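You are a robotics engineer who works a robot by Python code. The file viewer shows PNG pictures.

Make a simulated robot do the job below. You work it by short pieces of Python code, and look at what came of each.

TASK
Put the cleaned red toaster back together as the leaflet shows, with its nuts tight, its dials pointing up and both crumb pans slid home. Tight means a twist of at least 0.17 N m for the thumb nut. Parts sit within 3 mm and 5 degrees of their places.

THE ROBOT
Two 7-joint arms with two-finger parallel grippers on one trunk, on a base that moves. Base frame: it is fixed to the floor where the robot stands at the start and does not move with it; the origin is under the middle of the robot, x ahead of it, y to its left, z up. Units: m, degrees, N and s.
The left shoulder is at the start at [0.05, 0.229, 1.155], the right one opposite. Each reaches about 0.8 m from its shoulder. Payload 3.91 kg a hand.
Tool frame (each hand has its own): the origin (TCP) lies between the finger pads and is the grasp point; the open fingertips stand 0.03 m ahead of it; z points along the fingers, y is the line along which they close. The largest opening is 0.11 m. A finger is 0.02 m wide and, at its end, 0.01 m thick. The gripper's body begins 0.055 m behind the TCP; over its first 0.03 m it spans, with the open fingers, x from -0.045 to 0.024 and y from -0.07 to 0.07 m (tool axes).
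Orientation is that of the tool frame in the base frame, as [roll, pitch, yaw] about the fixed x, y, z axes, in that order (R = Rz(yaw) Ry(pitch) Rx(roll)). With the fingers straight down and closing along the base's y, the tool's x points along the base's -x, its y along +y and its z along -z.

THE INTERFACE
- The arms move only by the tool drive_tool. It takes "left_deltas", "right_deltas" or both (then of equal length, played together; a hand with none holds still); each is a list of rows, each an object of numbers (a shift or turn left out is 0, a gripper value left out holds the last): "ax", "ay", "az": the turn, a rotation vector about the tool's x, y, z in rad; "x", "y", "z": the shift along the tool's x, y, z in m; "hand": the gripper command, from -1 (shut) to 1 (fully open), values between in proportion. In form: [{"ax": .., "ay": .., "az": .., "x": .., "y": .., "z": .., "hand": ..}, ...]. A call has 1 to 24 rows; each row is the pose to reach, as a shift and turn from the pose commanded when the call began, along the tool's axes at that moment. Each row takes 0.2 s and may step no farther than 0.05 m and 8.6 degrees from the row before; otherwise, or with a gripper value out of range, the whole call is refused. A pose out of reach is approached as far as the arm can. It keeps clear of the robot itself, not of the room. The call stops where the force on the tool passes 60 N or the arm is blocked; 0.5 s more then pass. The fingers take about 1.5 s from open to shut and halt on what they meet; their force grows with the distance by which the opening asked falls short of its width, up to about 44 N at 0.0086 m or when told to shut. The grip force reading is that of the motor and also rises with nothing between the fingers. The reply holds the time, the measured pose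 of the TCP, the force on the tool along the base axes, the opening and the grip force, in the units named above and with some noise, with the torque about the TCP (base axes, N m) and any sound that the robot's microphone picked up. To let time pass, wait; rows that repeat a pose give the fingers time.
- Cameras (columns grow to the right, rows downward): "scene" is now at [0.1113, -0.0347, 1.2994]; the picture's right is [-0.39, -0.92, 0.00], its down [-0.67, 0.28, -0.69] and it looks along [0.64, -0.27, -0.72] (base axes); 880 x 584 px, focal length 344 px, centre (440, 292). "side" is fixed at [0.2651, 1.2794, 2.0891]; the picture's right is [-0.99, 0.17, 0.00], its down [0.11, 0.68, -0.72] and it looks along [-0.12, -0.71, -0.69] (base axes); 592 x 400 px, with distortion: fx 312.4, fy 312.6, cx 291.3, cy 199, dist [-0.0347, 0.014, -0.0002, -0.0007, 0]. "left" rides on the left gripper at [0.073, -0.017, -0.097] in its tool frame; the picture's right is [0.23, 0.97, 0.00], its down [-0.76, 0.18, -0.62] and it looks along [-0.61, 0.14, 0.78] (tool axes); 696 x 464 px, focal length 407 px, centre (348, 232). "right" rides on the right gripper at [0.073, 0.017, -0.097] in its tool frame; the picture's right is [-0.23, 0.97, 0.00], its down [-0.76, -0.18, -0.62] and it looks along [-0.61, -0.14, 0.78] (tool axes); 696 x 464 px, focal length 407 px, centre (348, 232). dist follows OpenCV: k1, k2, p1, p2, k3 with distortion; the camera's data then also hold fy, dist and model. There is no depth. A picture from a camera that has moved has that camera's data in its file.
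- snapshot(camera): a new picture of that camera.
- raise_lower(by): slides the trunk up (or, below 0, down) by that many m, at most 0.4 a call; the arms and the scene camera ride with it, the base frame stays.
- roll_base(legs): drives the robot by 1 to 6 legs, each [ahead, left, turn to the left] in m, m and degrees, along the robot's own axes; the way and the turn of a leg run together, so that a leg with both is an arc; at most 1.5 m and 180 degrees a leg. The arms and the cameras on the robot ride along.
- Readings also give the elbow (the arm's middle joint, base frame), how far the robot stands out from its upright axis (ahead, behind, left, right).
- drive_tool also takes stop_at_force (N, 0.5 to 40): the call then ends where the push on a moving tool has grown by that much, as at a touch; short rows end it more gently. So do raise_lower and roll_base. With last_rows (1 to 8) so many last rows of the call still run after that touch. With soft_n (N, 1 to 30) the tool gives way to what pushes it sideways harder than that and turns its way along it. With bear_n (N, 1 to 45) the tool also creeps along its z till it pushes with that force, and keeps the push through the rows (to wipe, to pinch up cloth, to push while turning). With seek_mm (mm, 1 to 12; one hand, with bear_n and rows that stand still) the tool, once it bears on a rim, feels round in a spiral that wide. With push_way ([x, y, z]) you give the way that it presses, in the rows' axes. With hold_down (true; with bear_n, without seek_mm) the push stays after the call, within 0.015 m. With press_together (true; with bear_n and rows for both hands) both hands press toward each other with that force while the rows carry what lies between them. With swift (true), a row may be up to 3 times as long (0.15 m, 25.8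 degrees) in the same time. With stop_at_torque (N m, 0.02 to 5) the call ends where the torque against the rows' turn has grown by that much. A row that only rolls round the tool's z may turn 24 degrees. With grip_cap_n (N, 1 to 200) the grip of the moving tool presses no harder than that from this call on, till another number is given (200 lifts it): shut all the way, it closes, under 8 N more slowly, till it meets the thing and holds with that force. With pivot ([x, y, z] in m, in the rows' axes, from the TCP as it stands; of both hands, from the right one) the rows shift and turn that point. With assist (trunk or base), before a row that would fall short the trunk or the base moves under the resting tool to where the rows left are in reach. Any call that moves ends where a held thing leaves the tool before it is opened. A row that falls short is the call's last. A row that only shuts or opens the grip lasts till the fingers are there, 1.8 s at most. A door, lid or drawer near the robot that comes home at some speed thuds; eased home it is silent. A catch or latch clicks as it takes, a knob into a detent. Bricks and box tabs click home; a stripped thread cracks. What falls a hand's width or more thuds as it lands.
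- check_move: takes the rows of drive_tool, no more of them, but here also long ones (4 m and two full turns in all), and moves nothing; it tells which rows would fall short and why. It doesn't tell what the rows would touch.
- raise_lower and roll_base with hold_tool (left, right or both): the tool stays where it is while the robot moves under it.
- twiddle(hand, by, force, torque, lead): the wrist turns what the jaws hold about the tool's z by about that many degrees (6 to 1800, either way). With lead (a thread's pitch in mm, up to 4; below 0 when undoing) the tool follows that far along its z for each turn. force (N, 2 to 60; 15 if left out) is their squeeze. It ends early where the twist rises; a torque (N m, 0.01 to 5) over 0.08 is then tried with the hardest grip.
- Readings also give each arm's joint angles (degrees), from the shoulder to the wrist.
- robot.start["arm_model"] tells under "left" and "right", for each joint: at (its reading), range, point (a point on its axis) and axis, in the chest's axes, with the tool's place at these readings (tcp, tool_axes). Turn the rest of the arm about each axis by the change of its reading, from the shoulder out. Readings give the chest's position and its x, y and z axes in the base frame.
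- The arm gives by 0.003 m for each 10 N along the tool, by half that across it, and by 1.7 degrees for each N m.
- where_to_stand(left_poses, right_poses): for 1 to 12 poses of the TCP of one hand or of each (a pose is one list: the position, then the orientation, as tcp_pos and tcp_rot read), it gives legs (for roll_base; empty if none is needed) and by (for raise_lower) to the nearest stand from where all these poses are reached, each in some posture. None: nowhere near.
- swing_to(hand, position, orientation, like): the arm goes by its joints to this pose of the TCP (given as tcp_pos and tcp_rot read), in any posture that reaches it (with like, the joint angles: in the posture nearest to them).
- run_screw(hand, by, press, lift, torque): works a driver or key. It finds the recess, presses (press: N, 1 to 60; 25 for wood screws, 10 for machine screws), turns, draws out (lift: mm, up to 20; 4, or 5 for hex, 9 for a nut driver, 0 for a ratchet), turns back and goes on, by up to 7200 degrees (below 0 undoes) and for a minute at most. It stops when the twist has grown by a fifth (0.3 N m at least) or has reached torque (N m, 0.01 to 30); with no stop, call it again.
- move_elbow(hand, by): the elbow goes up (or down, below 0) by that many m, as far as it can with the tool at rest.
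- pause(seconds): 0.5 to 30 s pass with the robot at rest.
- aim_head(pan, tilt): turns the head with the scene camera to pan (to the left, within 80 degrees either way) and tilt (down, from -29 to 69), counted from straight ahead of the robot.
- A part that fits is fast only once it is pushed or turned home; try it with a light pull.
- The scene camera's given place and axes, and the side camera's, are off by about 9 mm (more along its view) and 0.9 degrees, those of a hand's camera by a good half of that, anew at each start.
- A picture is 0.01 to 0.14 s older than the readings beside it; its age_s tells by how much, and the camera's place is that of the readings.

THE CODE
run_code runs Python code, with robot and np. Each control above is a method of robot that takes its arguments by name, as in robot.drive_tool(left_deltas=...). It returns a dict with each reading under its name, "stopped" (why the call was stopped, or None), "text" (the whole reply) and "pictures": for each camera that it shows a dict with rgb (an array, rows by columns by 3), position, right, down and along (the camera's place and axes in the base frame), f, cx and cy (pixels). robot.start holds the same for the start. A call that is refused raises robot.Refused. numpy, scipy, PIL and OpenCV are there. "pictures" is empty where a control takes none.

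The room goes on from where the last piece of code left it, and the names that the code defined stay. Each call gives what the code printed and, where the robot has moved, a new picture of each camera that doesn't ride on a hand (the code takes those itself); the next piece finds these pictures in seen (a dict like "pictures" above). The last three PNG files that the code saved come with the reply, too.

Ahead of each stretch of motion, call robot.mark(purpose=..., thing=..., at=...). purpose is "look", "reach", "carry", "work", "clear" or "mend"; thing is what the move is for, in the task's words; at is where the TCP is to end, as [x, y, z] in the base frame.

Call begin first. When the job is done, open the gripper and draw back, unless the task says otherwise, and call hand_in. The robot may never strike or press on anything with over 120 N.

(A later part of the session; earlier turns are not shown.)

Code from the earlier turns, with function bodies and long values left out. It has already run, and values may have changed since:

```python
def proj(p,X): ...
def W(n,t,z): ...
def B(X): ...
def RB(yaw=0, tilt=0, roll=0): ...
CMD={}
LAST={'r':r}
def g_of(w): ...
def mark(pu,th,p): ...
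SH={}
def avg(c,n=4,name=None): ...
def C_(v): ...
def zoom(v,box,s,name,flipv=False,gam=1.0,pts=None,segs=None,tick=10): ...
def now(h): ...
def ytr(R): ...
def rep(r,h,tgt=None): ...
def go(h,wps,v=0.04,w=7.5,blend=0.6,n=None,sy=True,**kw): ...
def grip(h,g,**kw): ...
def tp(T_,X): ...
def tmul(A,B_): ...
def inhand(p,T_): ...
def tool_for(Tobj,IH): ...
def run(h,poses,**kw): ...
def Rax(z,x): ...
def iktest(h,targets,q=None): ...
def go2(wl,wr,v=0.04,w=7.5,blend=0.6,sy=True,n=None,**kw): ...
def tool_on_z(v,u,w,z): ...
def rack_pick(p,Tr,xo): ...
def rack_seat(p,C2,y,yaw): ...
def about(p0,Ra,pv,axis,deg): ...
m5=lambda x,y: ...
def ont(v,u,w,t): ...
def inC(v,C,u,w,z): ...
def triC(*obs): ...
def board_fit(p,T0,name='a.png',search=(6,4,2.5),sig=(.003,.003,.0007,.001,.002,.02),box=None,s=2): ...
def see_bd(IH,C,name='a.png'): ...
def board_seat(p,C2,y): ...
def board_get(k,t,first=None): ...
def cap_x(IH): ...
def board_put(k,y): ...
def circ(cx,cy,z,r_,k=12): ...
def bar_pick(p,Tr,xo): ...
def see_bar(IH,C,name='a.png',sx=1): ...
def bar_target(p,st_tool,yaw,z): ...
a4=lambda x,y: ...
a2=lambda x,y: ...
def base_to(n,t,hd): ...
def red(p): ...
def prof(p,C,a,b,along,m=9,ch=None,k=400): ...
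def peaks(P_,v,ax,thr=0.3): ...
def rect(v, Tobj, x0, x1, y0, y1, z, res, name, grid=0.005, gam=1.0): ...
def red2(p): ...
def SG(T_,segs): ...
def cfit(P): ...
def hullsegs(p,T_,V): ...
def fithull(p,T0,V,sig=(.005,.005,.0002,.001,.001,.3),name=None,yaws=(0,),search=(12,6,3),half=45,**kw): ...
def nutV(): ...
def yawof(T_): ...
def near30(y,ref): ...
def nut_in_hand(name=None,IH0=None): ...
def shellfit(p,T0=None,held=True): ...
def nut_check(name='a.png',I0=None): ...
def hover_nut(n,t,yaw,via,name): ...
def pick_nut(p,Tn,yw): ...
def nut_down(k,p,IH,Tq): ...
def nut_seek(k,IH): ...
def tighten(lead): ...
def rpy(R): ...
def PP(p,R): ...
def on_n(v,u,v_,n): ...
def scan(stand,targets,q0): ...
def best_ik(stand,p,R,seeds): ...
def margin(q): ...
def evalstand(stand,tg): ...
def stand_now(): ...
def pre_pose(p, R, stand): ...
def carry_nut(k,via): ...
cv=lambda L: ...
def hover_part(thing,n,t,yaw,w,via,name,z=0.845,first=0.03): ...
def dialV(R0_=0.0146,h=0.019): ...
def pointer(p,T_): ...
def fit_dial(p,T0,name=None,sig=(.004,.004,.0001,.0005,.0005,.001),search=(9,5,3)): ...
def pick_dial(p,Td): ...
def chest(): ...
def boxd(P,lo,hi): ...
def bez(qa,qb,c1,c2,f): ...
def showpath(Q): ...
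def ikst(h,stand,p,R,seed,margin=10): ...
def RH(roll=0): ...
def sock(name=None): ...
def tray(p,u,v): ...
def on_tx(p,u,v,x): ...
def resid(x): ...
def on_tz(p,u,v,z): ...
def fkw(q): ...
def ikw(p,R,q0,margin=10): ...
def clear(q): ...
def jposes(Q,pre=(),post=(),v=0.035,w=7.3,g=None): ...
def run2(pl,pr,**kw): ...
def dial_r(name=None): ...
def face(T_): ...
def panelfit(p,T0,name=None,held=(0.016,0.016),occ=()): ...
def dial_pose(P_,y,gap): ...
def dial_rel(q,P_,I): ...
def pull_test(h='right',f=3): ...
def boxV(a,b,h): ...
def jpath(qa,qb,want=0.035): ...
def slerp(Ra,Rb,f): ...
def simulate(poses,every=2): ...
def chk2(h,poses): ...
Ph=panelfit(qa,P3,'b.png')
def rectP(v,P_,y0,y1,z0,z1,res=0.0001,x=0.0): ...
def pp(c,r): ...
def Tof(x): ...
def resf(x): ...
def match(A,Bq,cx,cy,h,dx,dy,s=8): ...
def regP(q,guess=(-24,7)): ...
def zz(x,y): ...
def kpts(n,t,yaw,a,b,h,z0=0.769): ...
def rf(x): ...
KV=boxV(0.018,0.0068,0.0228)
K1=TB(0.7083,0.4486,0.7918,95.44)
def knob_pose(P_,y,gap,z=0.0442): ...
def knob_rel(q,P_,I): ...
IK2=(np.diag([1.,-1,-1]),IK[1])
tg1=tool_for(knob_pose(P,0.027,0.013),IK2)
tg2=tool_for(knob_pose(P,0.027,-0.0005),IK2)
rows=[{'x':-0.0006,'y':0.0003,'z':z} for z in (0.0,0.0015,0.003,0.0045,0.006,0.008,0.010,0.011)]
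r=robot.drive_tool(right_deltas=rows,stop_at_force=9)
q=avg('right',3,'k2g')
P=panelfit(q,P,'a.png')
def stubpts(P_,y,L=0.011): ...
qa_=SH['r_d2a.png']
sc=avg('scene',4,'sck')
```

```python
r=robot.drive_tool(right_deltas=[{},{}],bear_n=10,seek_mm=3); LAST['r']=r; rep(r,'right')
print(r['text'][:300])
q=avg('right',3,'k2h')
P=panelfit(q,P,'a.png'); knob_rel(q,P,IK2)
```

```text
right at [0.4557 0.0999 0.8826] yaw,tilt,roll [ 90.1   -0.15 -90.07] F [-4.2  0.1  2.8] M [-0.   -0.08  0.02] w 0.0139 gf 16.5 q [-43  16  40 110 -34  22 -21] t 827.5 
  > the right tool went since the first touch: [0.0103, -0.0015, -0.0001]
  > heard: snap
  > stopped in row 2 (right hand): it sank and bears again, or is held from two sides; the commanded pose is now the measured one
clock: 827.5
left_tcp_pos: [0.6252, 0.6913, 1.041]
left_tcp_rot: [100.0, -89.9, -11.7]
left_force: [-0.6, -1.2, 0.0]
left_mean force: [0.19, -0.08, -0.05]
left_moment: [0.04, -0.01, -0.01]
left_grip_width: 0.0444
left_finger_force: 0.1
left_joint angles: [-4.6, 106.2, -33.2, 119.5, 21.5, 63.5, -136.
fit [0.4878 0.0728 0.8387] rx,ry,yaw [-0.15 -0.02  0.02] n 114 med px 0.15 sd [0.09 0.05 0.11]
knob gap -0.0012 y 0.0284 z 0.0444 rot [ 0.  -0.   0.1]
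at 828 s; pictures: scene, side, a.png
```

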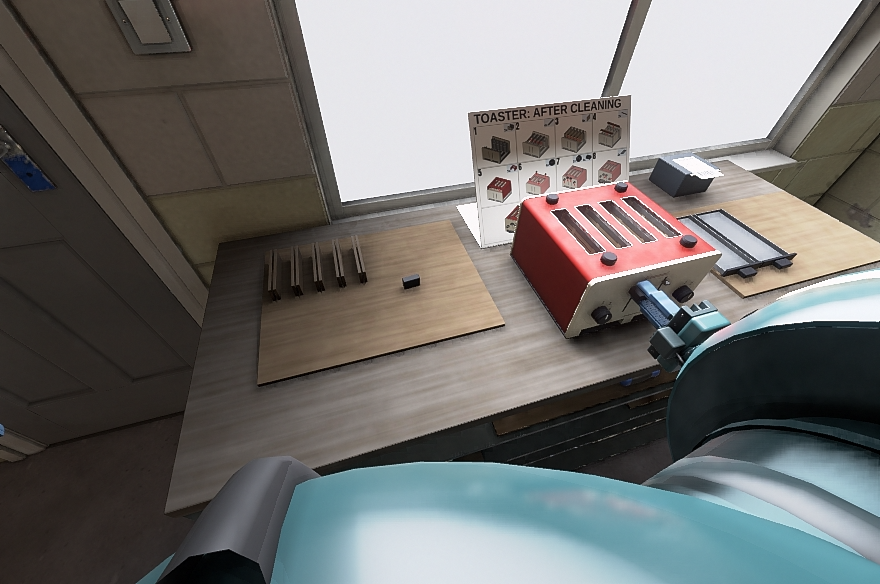

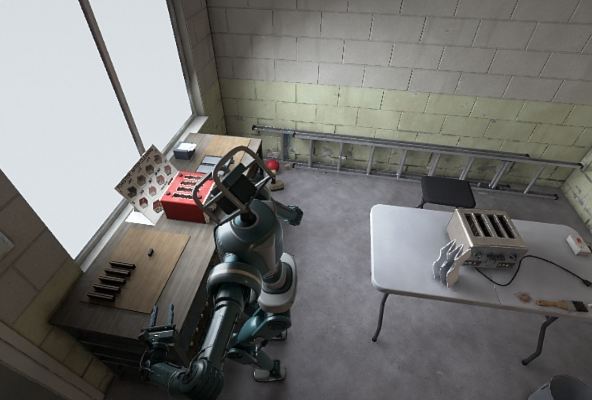

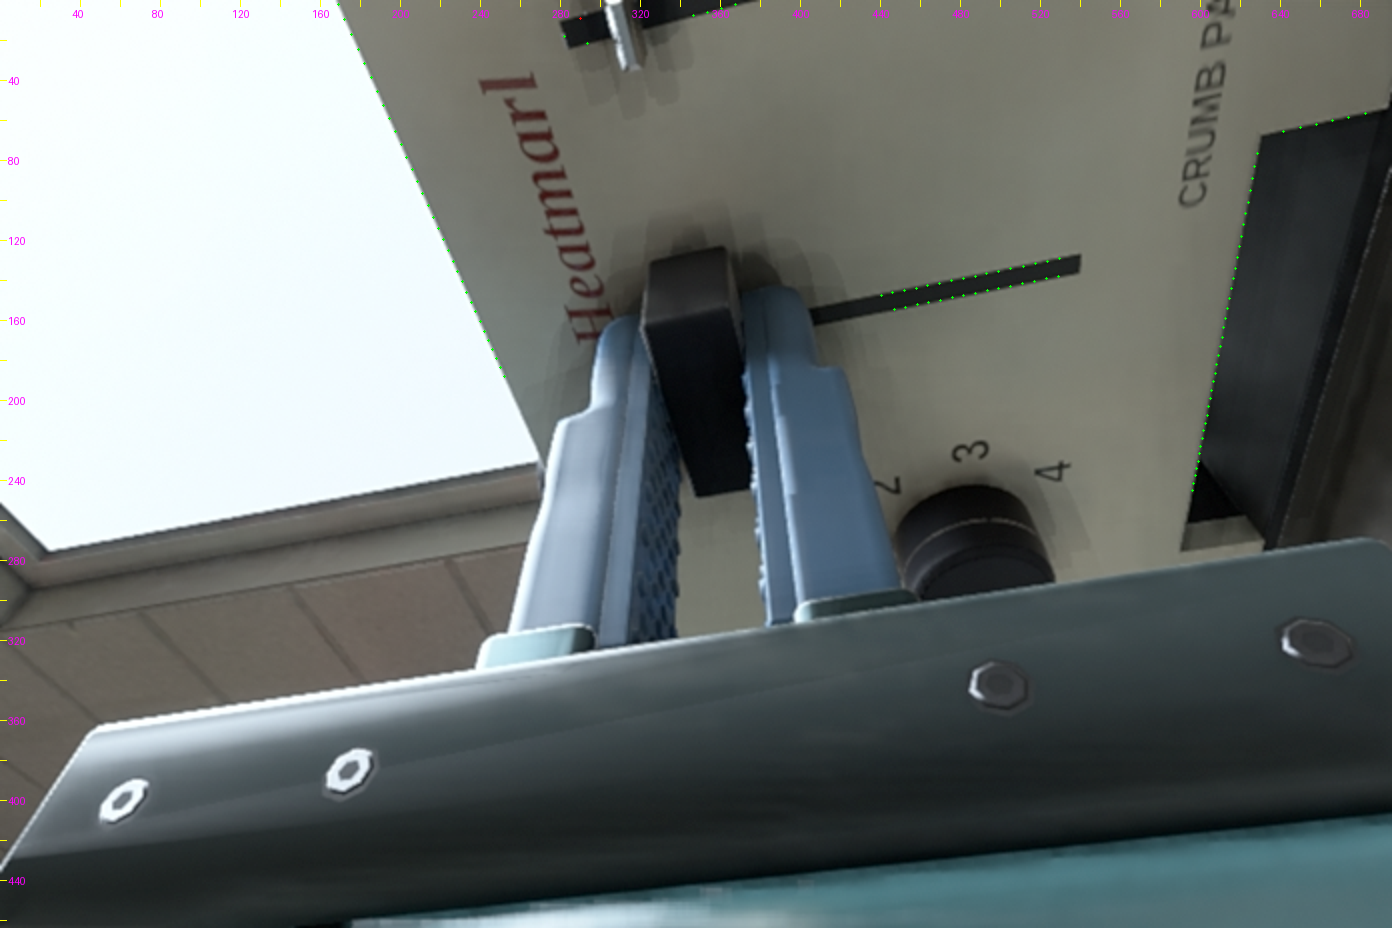

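```python
CMD['right']=now('right')
pull_test()
mark('clear','lever knob',now('right')[0]-now('right')[1][:,2]*0.045)
grip('right',g_of(0.026))
p0,R0_=now('right'); CMD['right']=(p0,R0_); pa=p0-R0_[:,2]*0.048
qn=np.array(LAST['r']['right_joint angles'])
qa=ikw(pa,R0_,qn)[0]
Rk1=RB(-180+95.44); hov=W(0.7083,0.4490,0.835)
qb=ikw(hov,Rk1,np.array([62,22,-58,55,-123,90,-52.]))[0]; print(qa,qb)
Q=jpath(qa,qb,0.035); showpath(Q)
poses=jposes(Q,pre=[(pa,R0_)]); print(len(poses)); chk2('right',poses)
```

```text
right at [0.4557 0.0999 0.8826] yaw,tilt,roll [ 90.05  -0.13 -89.99] F [-0.7 -0.8 -0.6] M [-0.03  0.01  0.  ] w 0.0139 gf 16.1 q [-43  16  40 110 -34  22 -21] t 828.5 
  > stopped in row 3 (right hand): the force on the tool changed by as much as was asked; the commanded pose now lies on the row's line, as far along as the tool got
moved [ 0.  0. -0.]
right at [0.4553 0.0995 0.8823] yaw,tilt,roll [ 90.05  -0.09 -89.93] F [-0.2  0.3  0.5] M [-0.04  0.01  0.03] w 0.0259 gf 0.0 q [-43  16  40 110 -34  22 -21] t 829.1 
[-48.7723   9.9627  43.8877 112.3644 -32.4616  28.5008 -22.2661] [  63.579    18.8884  -59.4853   50.6694 -122.3637   89.3605  -61.7875]
0.0 [0.407 0.1   0.882] z [ 1.  0. -0.] q [-49.  10.  44. 112. -32.  29. -22.] clr [0.008 0.041 0.111]
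0.1 [0.389 0.193 0.899] z [0.97 0.24 0.07] q [-51.   3.  40. 120. -39.  41. -27.] clr [0.027 0.058 0.085]
0.2 [0.397 0.275 0.915] z [0.86 0.48 0.17] q [-46.   1.  35. 123. -46.  52. -31.] clr [0.068 0.048 0.064]
0.3 [0.418 0.35  0.925] z [0.68 0.69 0.25] q [-37.   2.  28. 121. -55.  61. -35.] clr [0.044 0.034 0.047]
0.4 [0.448 0.42  0.93 ] z [0.43 0.87 0.25] q [-24.   6.  19. 117. -64.  68. -39.] clr [0.054 0.037 0.042]
0.5 [0.485 0.481 0.929] z [0.18 0.98 0.12] q [ -8.  11.   8. 109. -74.  75. -43.] clr [0.035 0.051 0.061]
0.6 [0.529 0.522 0.918] z [-0.01  0.99 -0.14] q [  9.  16.  -3. 100. -85.  79. -47.] clr [0.06  0.063 0.105]
0.7 [0.581 0.535 0.899] z [-0.08  0.88 -0.46] q [ 26.  21. -16.  88. -95.  83. -51.] clr [0.056 0.066 0.157]
0.8 [0.637 0.518 0.878] z [-0.06  0.66 -0.75] q [  42.   23.  -30.   76. -105.   86.  -54.] clr [0.039 0.036 0.198]
0.9 [0.683 0.482 0.858] z [-0.02  0.35 -0.94] q [  55.   23.  -44.   63. -114.   88.  -58.] clr [0.042 0.01  0.219]
1.0 [0.708 0.449 0.835] z [ 0.  0. -1.] q [  64.   19.  -59.   51. -122.   89.  -62.] clr [ 0.078 -0.015  0.219]
32
check: every row is in reach
at 829 s; pictures: scene, side
```

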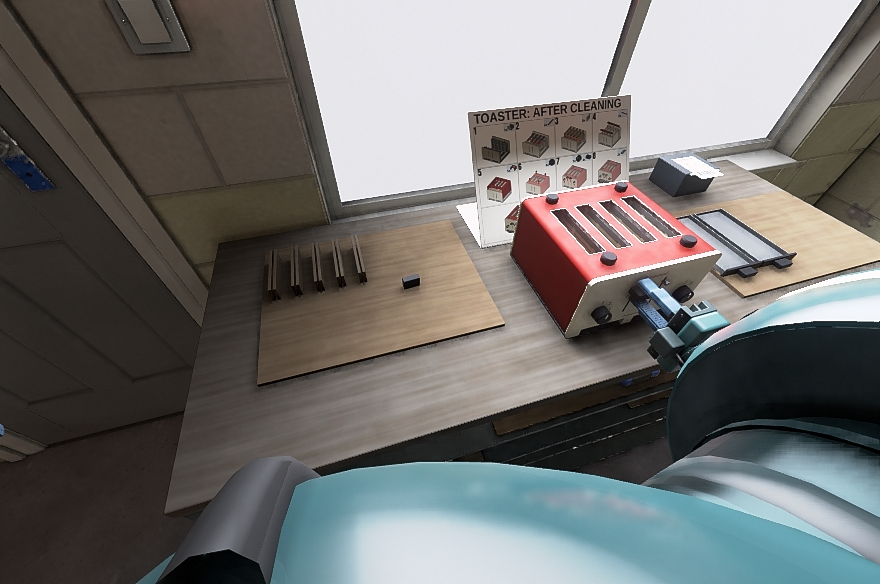

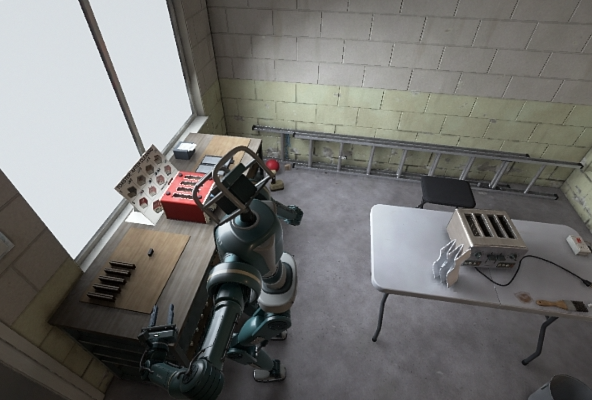

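```python
mark('reach','lever knob',W(0.7083,0.449,0.802))
r=run('right',poses)
q=avg('right',3,'k1b')
K1f=fithull(q,K1,KV,name='a.png',half=70)
print(inhand(q,K1f))
```

```text
right at [0.7112 0.4482 0.835 ] yaw,tilt,roll [-84.76  -0.02   0.12] F [-0.7  1.  -0.3] M [ 0.03 -0.01  0.02] w 0.0259 gf 0.0 q [  63   18  -57   50 -124   90  -62] t 836.3 err [ 3.  -0.8  0. ]
hull [0.7085 0.4488 0.7917] rx,ry,yaw [-0.11 -0.   95.01] 0.99
(array([[ 1.    ,  0.004 ,  0.0003],
       [ 0.004 , -1.    ,  0.0001],
       [ 0.0003, -0.0001, -1.    ]]), array([ 0.0008, -0.0027,  0.0434]))
at 836 s; pictures: scene, side, a.png
```

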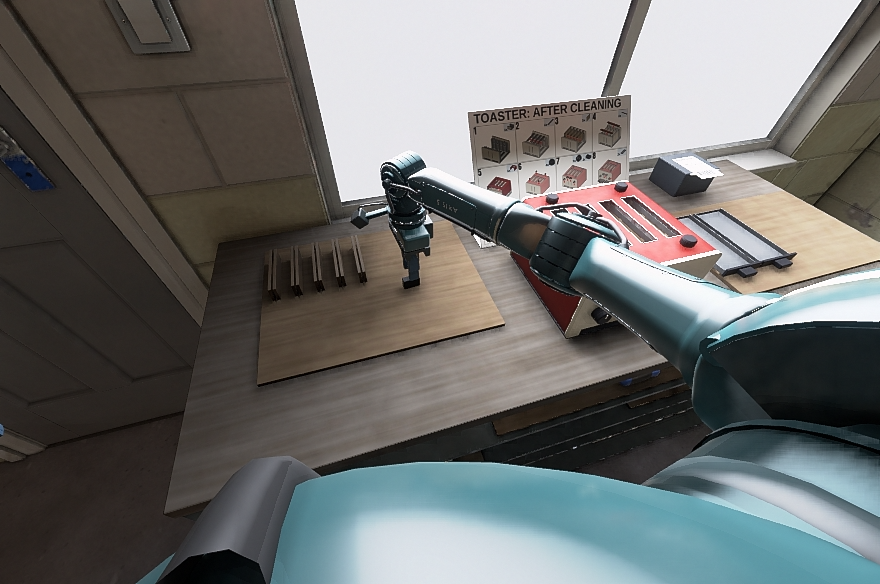

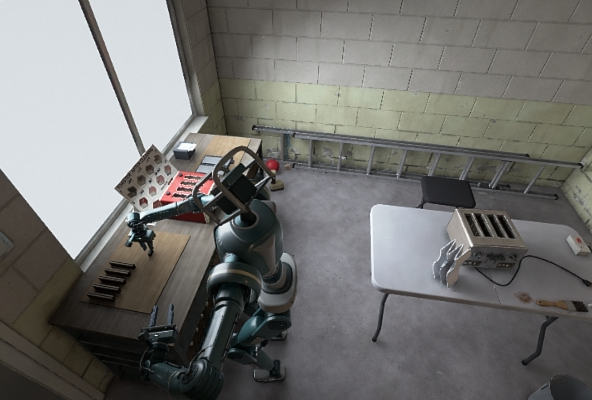

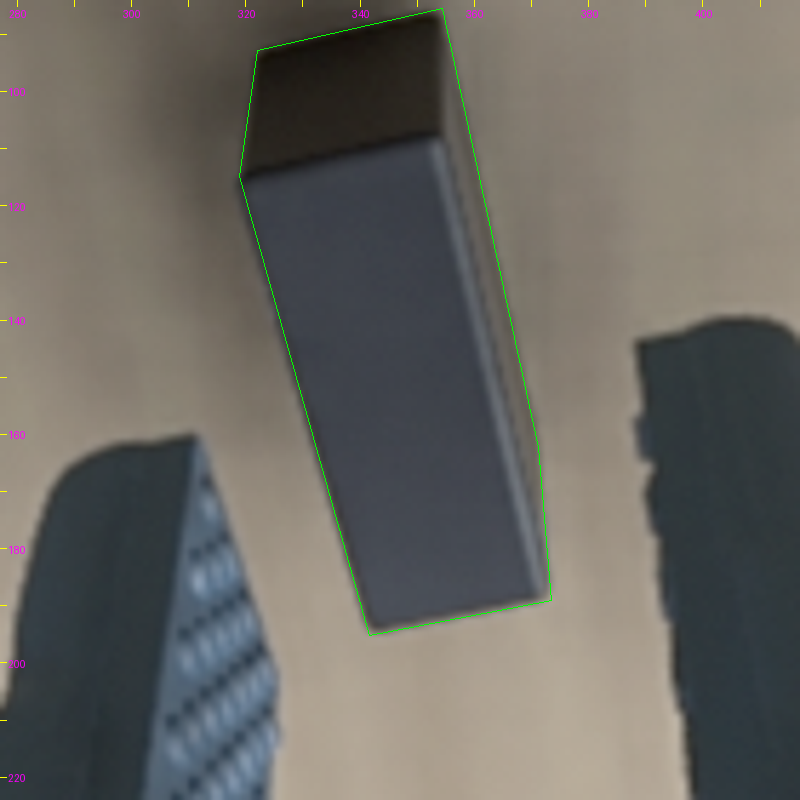

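```python
CMD['right']=(q['tcp'],q['R'])
Rk1=RB(-180+95.1)
pg=K1f[1]+np.array([0,0,0.0108])+q['R'][:,0]*0.001+q['R'][:,1]*0.0004
r=go('right',[(pg+np.array([0,0,0.022]),Rk1),(pg,Rk1)],v=0.006,sy=False,stop_at_force=4)
r=grip('right',-1,grip_cap_n=20)
mark('carry','lever knob',W(0.44,0.046,0.882))
p,R=CMD['right']
r=go('right',[(p+np.array([0,0,0.035]),R)],v=0.02,sy=False)
q=avg('right',3,'k1c')
Kf=fithull(q,tmul((q['R'],q['tcp']),IK2),KV,sig=(0.004,0.002,0.003,0.03,0.03,0.03),name='a.png',half=80)
IK=inhand(q,Kf); print(IK)
IK1=(np.diag([1.,-1,-1]),IK[1])
tg=tool_for(knob_pose(P,-0.0256,0.045,0.0444),IK1); print(B(tg[0]))
qn=np.array(LAST['r']['right_joint angles'])
p0,R0_=now('right')
qa=ikw(p0,R0_,qn)[0]
qb=ikw(tg[0],tg[1],np.array([-46,14,48,104,-32,33,-19.]))[0]; print(qa,qb)
Q=jpath(qa,qb,0.04); showpath(Q)
poses=jposes(Q); print(len(poses)); chk2('right',poses)
```

```text
right at [0.7066 0.4508 0.8021] yaw,tilt,roll [-84.76  -0.09  -0.  ] F [ 0.2  1.1 -0.4] M [ 0.02 -0.    0.01] w 0.0259 gf 0.0 q [  61   17  -58   47 -125   86  -63] t 838.1 err [-2.2  1.  -0.4]
right at [0.7065 0.4508 0.802 ] yaw,tilt,roll [-84.76  -0.1   -0.  ] F [-0.4  0.4  0.3] M [ 0.03 -0.01  0.01] w 0.0136 gf 17.3 q [  61   17  -58   47 -125   86  -63] t 839.0 
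right at [0.7068 0.4518 0.8373] yaw,tilt,roll [-84.67  -0.16   0.1 ] F [ 0.2  0.1 -0.4] M [0.03 0.   0.01] w 0.0136 gf 16.5 q [  63   19  -58   52 -124   90  -61] t 840.1 err [-2.   1.9 -0.2]
hull [0.7069 0.4494 0.8269] rx,ry,yaw [ 0.87  0.18 95.06] 1.01
(array([[ 1.    ,  0.0049,  0.006 ],
       [ 0.0048, -0.9998,  0.017 ],
       [ 0.006 , -0.0169, -0.9998]]), array([-0.0024, -0.0001,  0.0103]))
[0.4096 0.0449 0.883 ]
[  63.0019   18.7107  -57.9387   51.6188 -123.5575   90.2373  -61.3802] [-46.45    15.5513  48.8898 103.3114 -31.8429  33.8425 -18.5575]
0.0 [0.707 0.452 0.837] z [ 0.  0. -1.] q [  63.   19.  -58.   52. -124.   90.  -61.] clr [ 0.076 -0.013  0.218]
0.1 [0.676 0.503 0.862] z [-0.01  0.35 -0.94] q [  54.   21.  -44.   66. -117.   88.  -57.] clr [0.045 0.014 0.212]
0.2 [0.622 0.543 0.885] z [-0.08  0.65 -0.76] q [  41.   21.  -30.   80. -108.   87.  -52.] clr [0.046 0.042 0.188]
0.3 [0.56  0.555 0.907] z [-0.14  0.86 -0.48] q [ 26.  18. -17.  92. -98.  87. -47.] clr [0.076 0.069 0.145]
0.4 [0.504 0.535 0.925] z [-0.11  0.98 -0.18] q [  9.  14.  -4. 103. -87.  85. -42.] clr [0.075 0.069 0.096]
0.5 [0.458 0.49  0.934] z [0.03 1.   0.08] q [ -7.  10.   8. 111. -76.  83. -37.] clr [0.04  0.059 0.056]
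0.6 [0.422 0.43  0.934] z [0.26 0.94 0.24] q [-22.   6.  19. 117. -65.  79. -32.] clr [0.052 0.042 0.042]
0.7 [0.398 0.359 0.929] z [0.52 0.81 0.27] q [-35.   4.  29. 120. -54.  73. -28.] clr [0.039 0.038 0.052]
0.8 [0.386 0.276 0.917] z [0.76 0.62 0.21] q [-44.   4.  37. 118. -45.  64. -24.] clr [0.074 0.05  0.074]
0.9 [0.389 0.173 0.899] z [0.93 0.35 0.1 ] q [-48.   8.  44. 113. -37.  51. -21.] clr [0.028 0.055 0.1  ]
1.0 [0.41  0.045 0.883] z [1. 0. 0.] q [-46.  16.  49. 103. -32.  34. -19.] clr [0.005 0.039 0.131]
32
check: every row is in reach
at 840 s; pictures: scene, side, a.png
```

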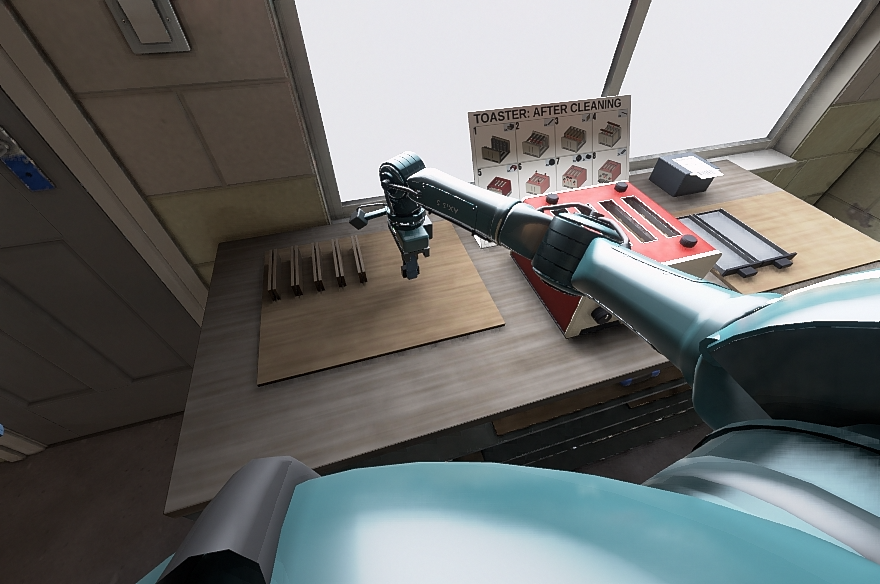

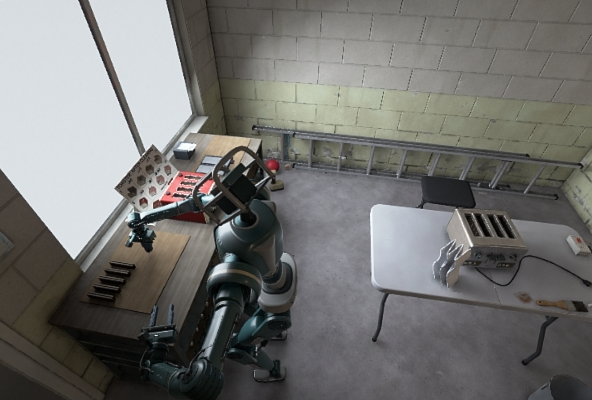

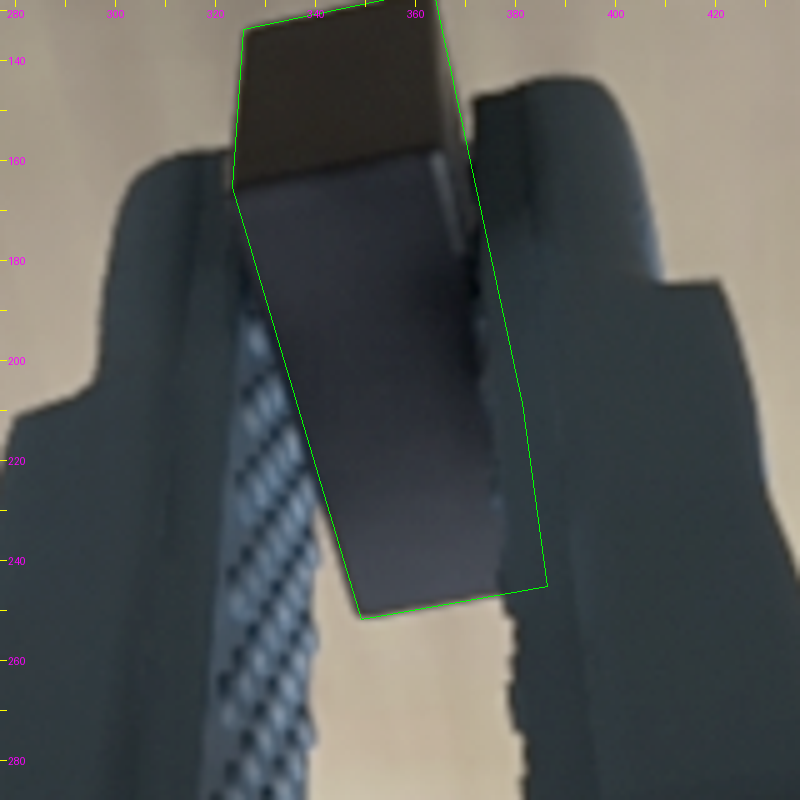

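```python
IK1=(np.diag([1.,-1,-1]),np.array([-0.0024,-0.0004,0.0103]))
r=run('right',poses)
q=avg('right',3,'k1d')
P=panelfit(q,P,'a.png'); knob_rel(q,P,IK1)
zoom(q,(315,85,385,145),14,'b.png',pts=stubpts(P,-0.027),gam=0.8)
```

```text
right at [0.4092 0.0446 0.8846] yaw,tilt,roll [ 90.16  -0.24 -89.86] F [ 1.2  0.2 -0.1] M [-0.01 -0.03 -0.02] w 0.0136 gf 15.9 q [-48  17  48 103 -27  33 -22] t 847.4 err [-0.4 -0.4  1.6]
fit [0.4878 0.0733 0.8392] rx,ry,yaw [-0.14  0.17 -0.13] n 185 med px 0.15 sd [0.11 0.06 0.06]
knob gap 0.0456 y -0.0265 z 0.0455 rot [-0.1 -0.   0.3]
at 847 s; pictures: scene, side, a.png, b.png
```

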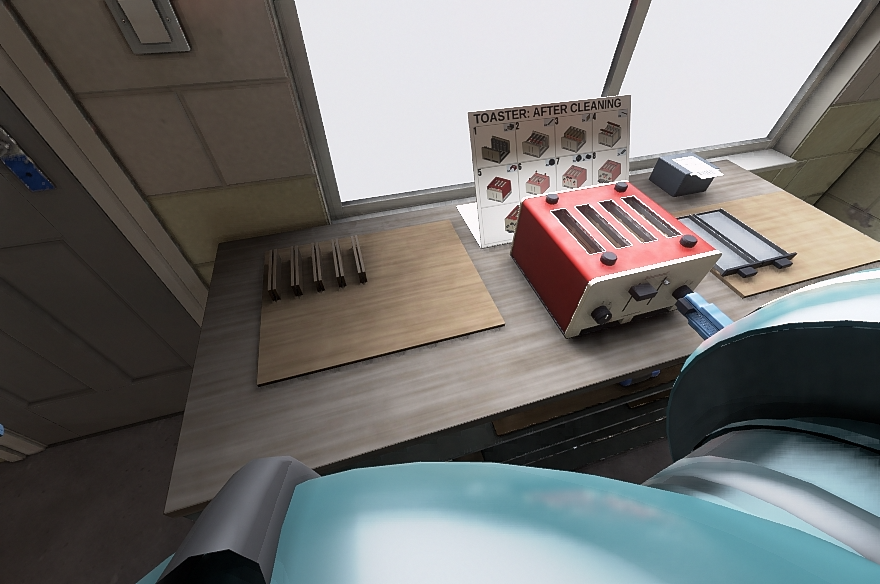

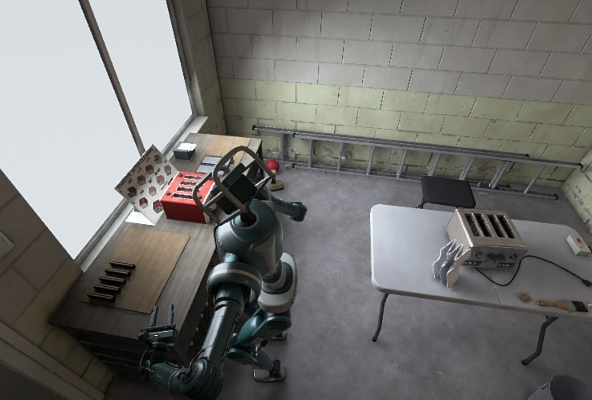

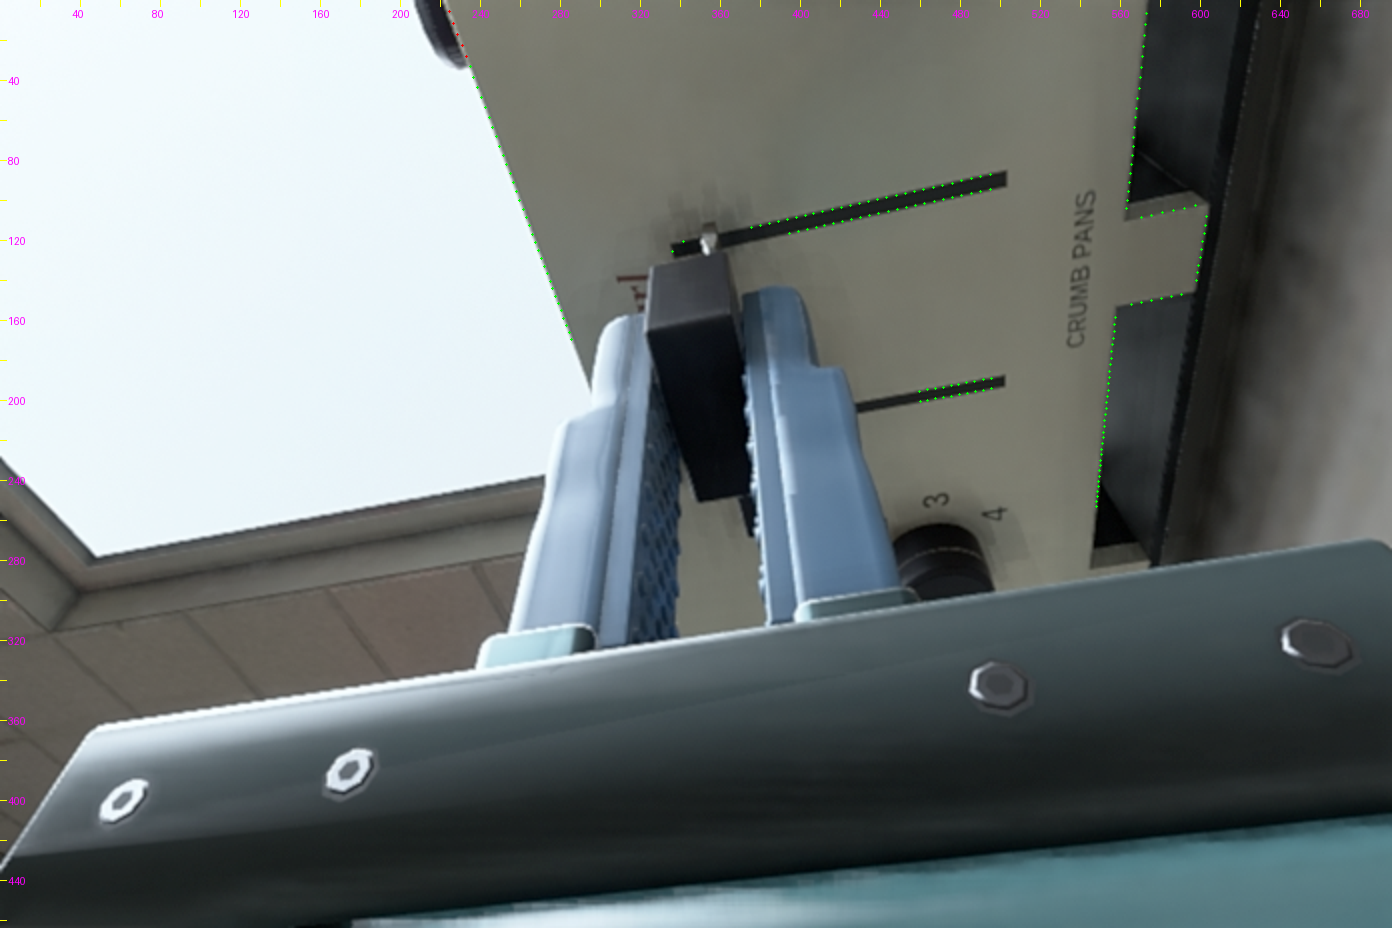

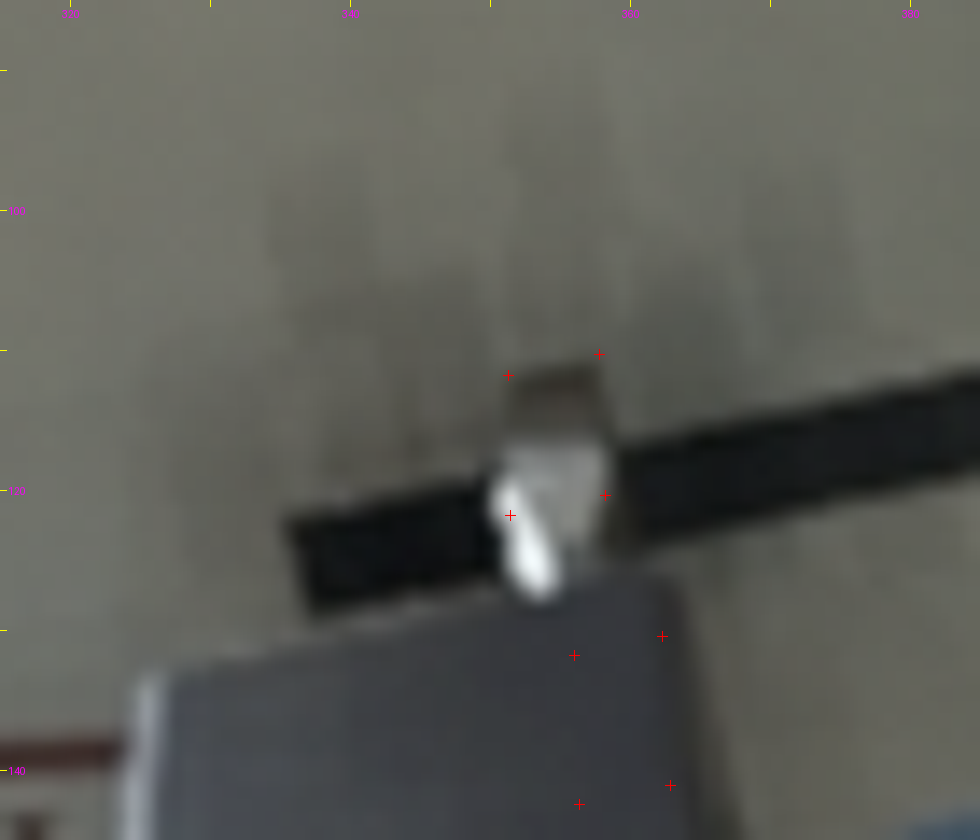

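```python
CMD['right']=(q['tcp'],q['R'])
tg=tool_for(knob_pose(P,-0.0255,0.0135,0.0444),IK1)
r=go('right',[tg],v=0.02,sy=False,stop_at_force=3)
q=avg('right',3,'k1e')
P=panelfit(q,P,'a.png'); b=knob_rel(q,P,IK1)
```

```text
right at [0.4418 0.0459 0.8818] yaw,tilt,roll [ 89.67  -0.16 -89.78] F [ 0.2  0.2 -0.4] M [0.02 0.02 0.  ] w 0.0136 gf 17.0 q [-44  20  45 102 -28  29 -22] t 849.2 err [ 0.6  0.2 -1.6]
fit [0.4872 0.0735 0.8394] rx,ry,yaw [-0.06  0.41 -0.19] n 146 med px 0.18 sd [0.09 0.07 0.07]
knob gap 0.0125 y -0.0255 z 0.0426 rot [-0.1 -0.2 -0.1]
at 849 s; pictures: scene, side, a.png
```

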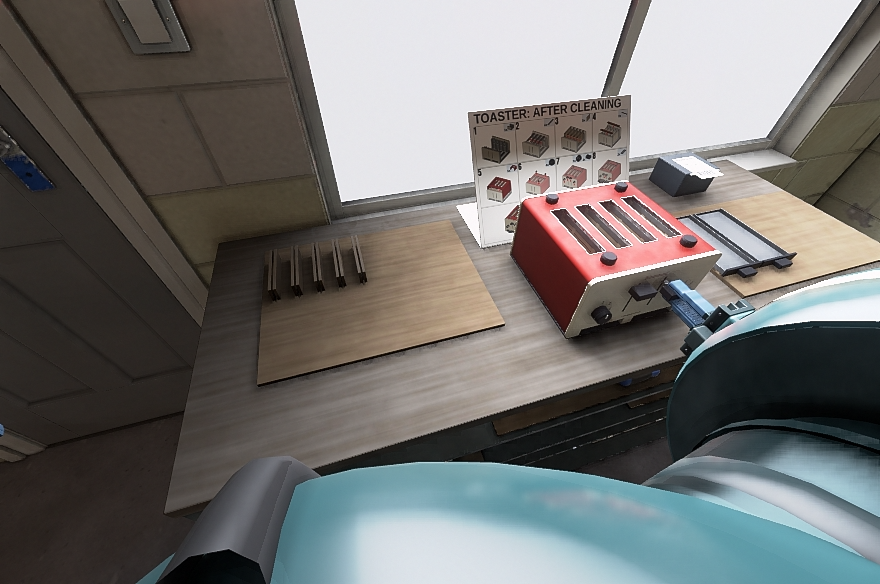

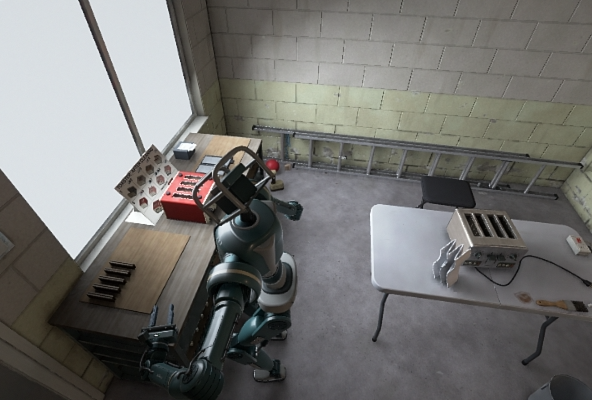

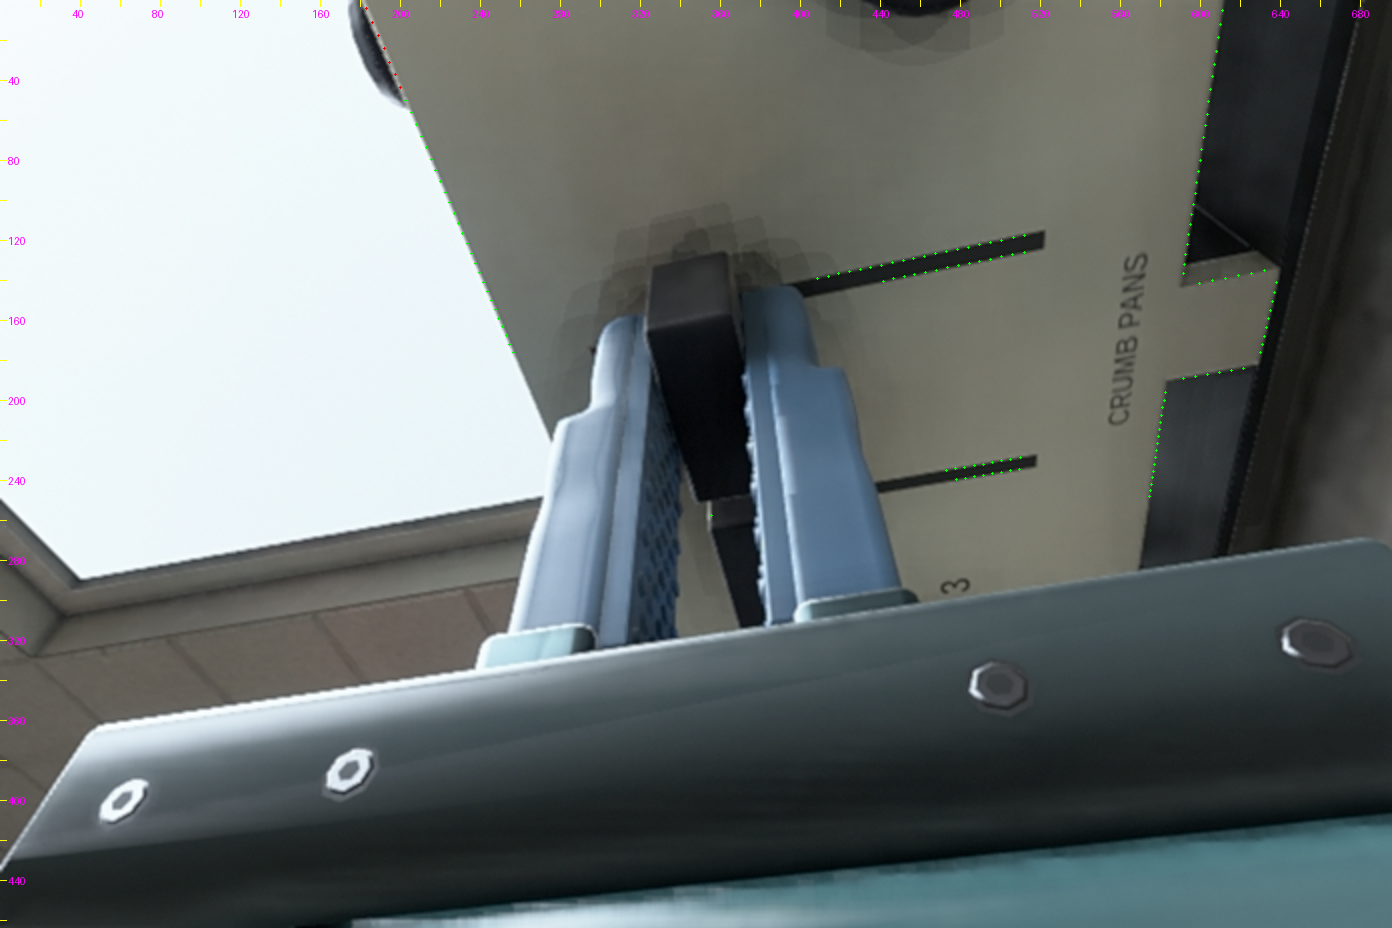

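```python
CMD['right']=(q['tcp'],q['R'])
tg1=tool_for(knob_pose(P,-0.0255,0.0118,0.0447),IK1); tg2=tool_for(knob_pose(P,-0.0255,-0.003,0.0447),IK1)
mark('work','lever knob',tg2[0])
r=go('right',[tg1,tg2],v=0.0025,sy=False,stop_at_force=6)
q=avg('right',3,'k1f')
P=panelfit(q,P,'a.png'); b=knob_rel(q,P,IK1)
if 'snap' not in r['text']:
    r=robot.drive_tool(right_deltas=[{},{}],bear_n=10,seek_mm=3); LAST['r']=r; rep(r,'right')
    q=avg('right',3,'k1g')
    P=panelfit(q,P,'a.png'); b=knob_rel(q,P,IK1)
```

```text
right at [0.4446 0.0454 0.8846] yaw,tilt,roll [ 89.82  -0.19 -89.79] F [-2.7  1.2  0.4] M [0.   0.   0.02] w 0.0136 gf 17.3 q [-44  21  45 102 -28  28 -21] t 850.8 err [-12.7  -0.4   0.7]
  > stopped in row 6 (right hand): the force on the tool changed by as much as was asked; the commanded pose now lies on the row's line, as far along as the tool got
fit [0.487  0.0725 0.8387] rx,ry,yaw [-0.15  0.5  -0.13] n 150 med px 0.19 sd [0.09 0.06 0.07]
knob gap 0.0096 y -0.0249 z 0.0460 rot [-0.  -0.3 -0.1]
right at [0.4565 0.0459 0.8831] yaw,tilt,roll [ 89.83  -0.21 -89.94] F [-3.1  0.7  0.1] M [ 0.01  0.   -0.03] w 0.0136 gf 16.0 q [-43  22  44 101 -29  27 -21] t 854.9 
  > the right tool went since the first touch: [0.0095, -0.0041, -0.002]
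  > heard: snap
  > stopped in row 2 (right hand): it sank and bears again, or is held from two sides; the commanded pose is now the measured one
fit [0.4884 0.0737 0.8392] rx,ry,yaw [-0.21  0.57 -0.11] n 138 med px 0.2 sd [0.08 0.07 0.08]
knob gap -0.0008 y -0.0257 z 0.0442 rot [ 0.  -0.5 -0.1]
at 855 s; pictures: scene, side, a.png
```

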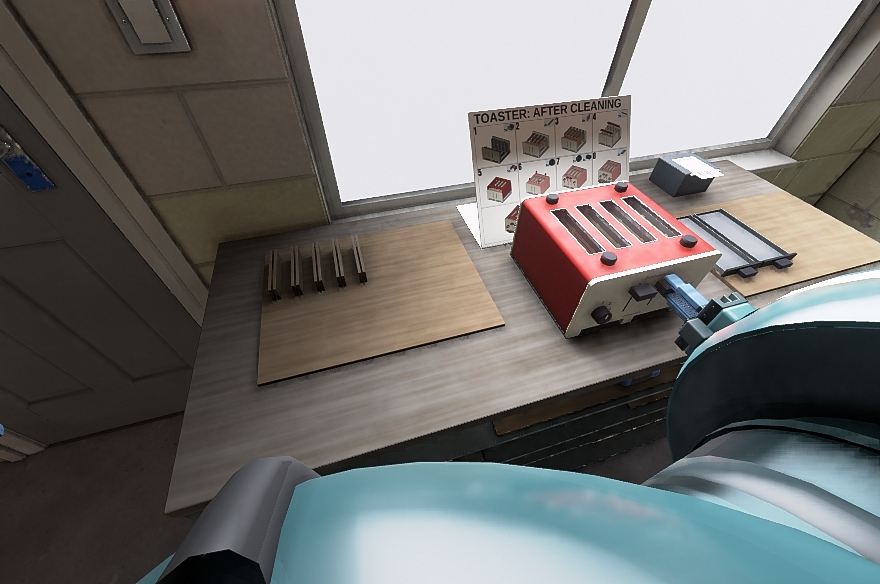

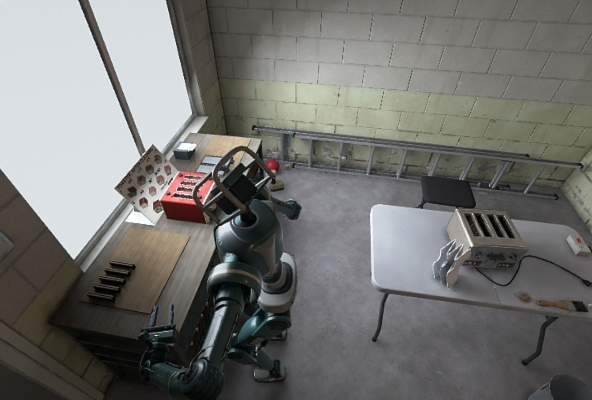

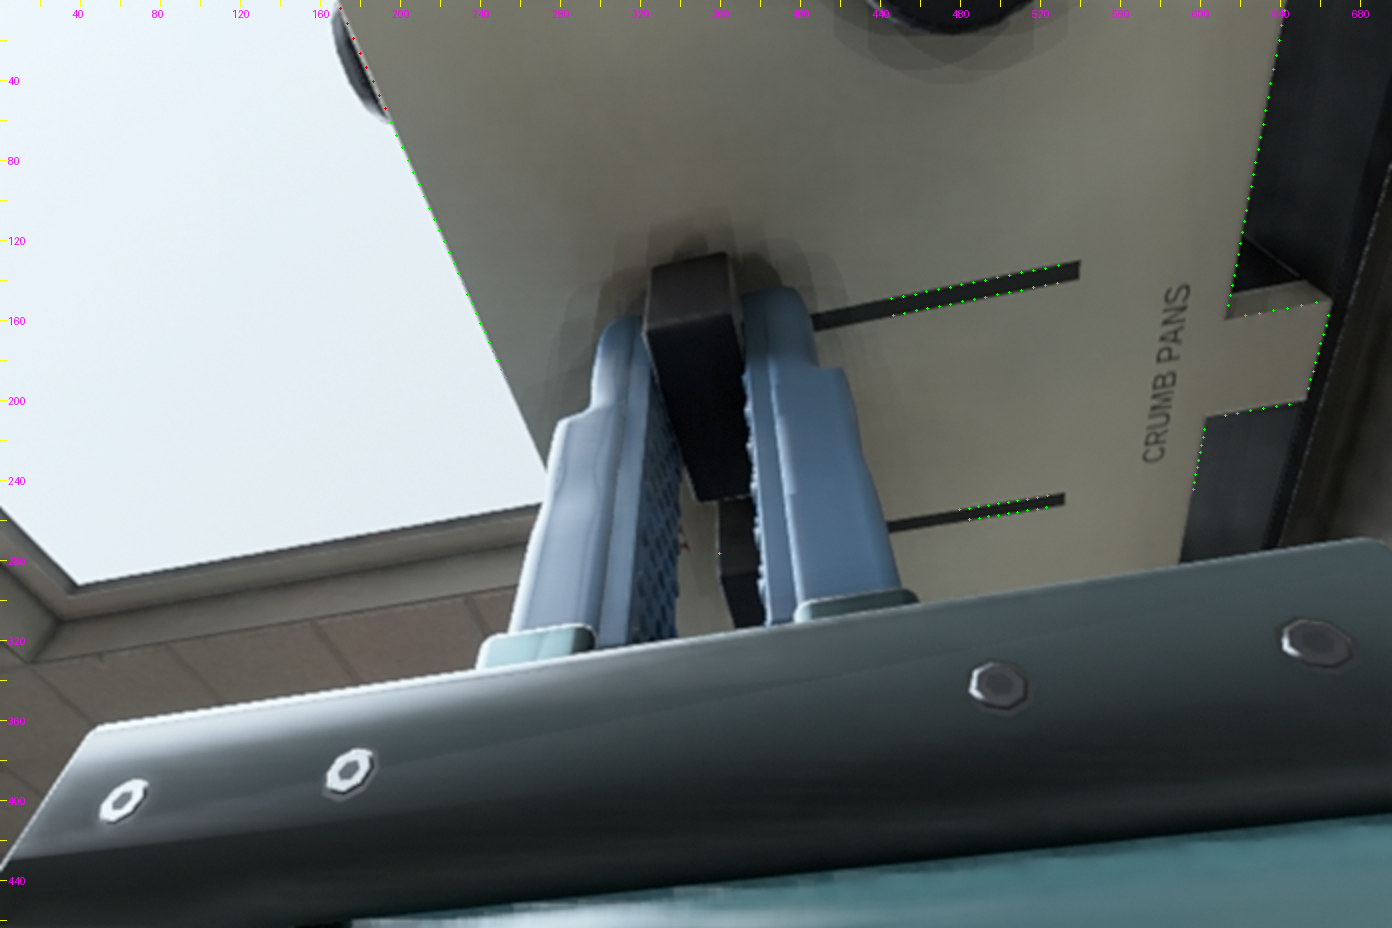

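```python
CMD['right']=now('right')
pull_test()
mark('clear','lever knob',now('right')[0]-now('right')[1][:,2]*0.045)
grip('right',g_of(0.028))
sc=avg('scene',6,'scp')
zoom(sc,(665,195,815,295),8,'a.png',gam=0.8)
print([k for k in SH.keys()])
for k in ('sc3','s6','st','sh1'):
    v=SH[k]; print(k,v.get('cam'),B(np.array(v['position'])),np.round(proj(C_(v),W(0.52,-0.34,0.775))),np.round(proj(C_(v),W(0.73,-0.34,0.775))))
```

```text
right at [0.4565 0.0458 0.8831] yaw,tilt,roll [ 89.81  -0.22 -89.95] F [-0.2 -0.4  0.6] M [ 0.01  0.03 -0.05] w 0.0136 gf 16.8 q [-43  22  44 101 -29  27 -21] t 856.1 
  > stopped in row 3 (right hand): the force on the tool changed by as much as was asked; the commanded pose now lies on the row's line, as far along as the tool got
moved [0. 0. 0.]
right at [0.4551 0.045  0.8825] yaw,tilt,roll [ 89.81  -0.06 -89.96] F [0.2 0.1 0.7] M [0.   0.   0.01] w 0.0274 gf 0.0 q [-43  22  44 101 -29  27 -21] t 856.6 
['s2', 's3', 'l1', 'l2', 's4', 'l3', 'l4', 's0', 'r0', 'l5', 'l6', 'l7', 'h', 'g', 'm1', 'hl', 'hr', 'hr2', 'bv1', 'bv2', 'sb', 'br1', 'br2', 's5', 'top1', 'sh1', 's6', 'sh2', 'sh3', 'sc3', 'g0', 'sh4', 'sc4', 'r4', 'sh5', 'sc5', 'r5', 'sh6', 'sc6', 'sh7', 'sc7', 'n1', 'n1b', 'st1', 'r6', 'sc8', 'st2', 'r7', 'sc9', 'r8', 'sc10', 'n2', 'st', 'r9', 'sc11', 'n3', 'r10', 'n4', 'fp1', 'r11', 'd2', 'dg', 'pd1', 'sc12', 'd3', 'hl3', 'hr3', 'hr4', 'hl4', 'sc13', 'hl5', 'hl6', 'hr5', 'pd2', 'pd3', 'd1', 'r_d2a.png', 'r_d2b.png', 'r_d2c.png', 'k2a', 'k2b', 'k2c', 'k2d', 'k2e', 'k2f', 'k2g', 'sck', 'k2h', 'k1b', 'k1c', 'k1d', 'k1e', 'k1f', 'k1g', 'scp']
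sc3 scene [ 0.1878 -0.2064  1.3144] [415. 401.] [373. 328.]
s6 scene [ 0.1878 -0.2054  1.3145] [415. 401.] [374. 328.]
st left [0.6014 0.1695 1.0698] [893. 202.] [1280. -101.]
sh1 left [ 0.6405 -0.633   1.1179] [397. 266.] [208. 235.]
at 857 s; pictures: scene, side, a.png
```

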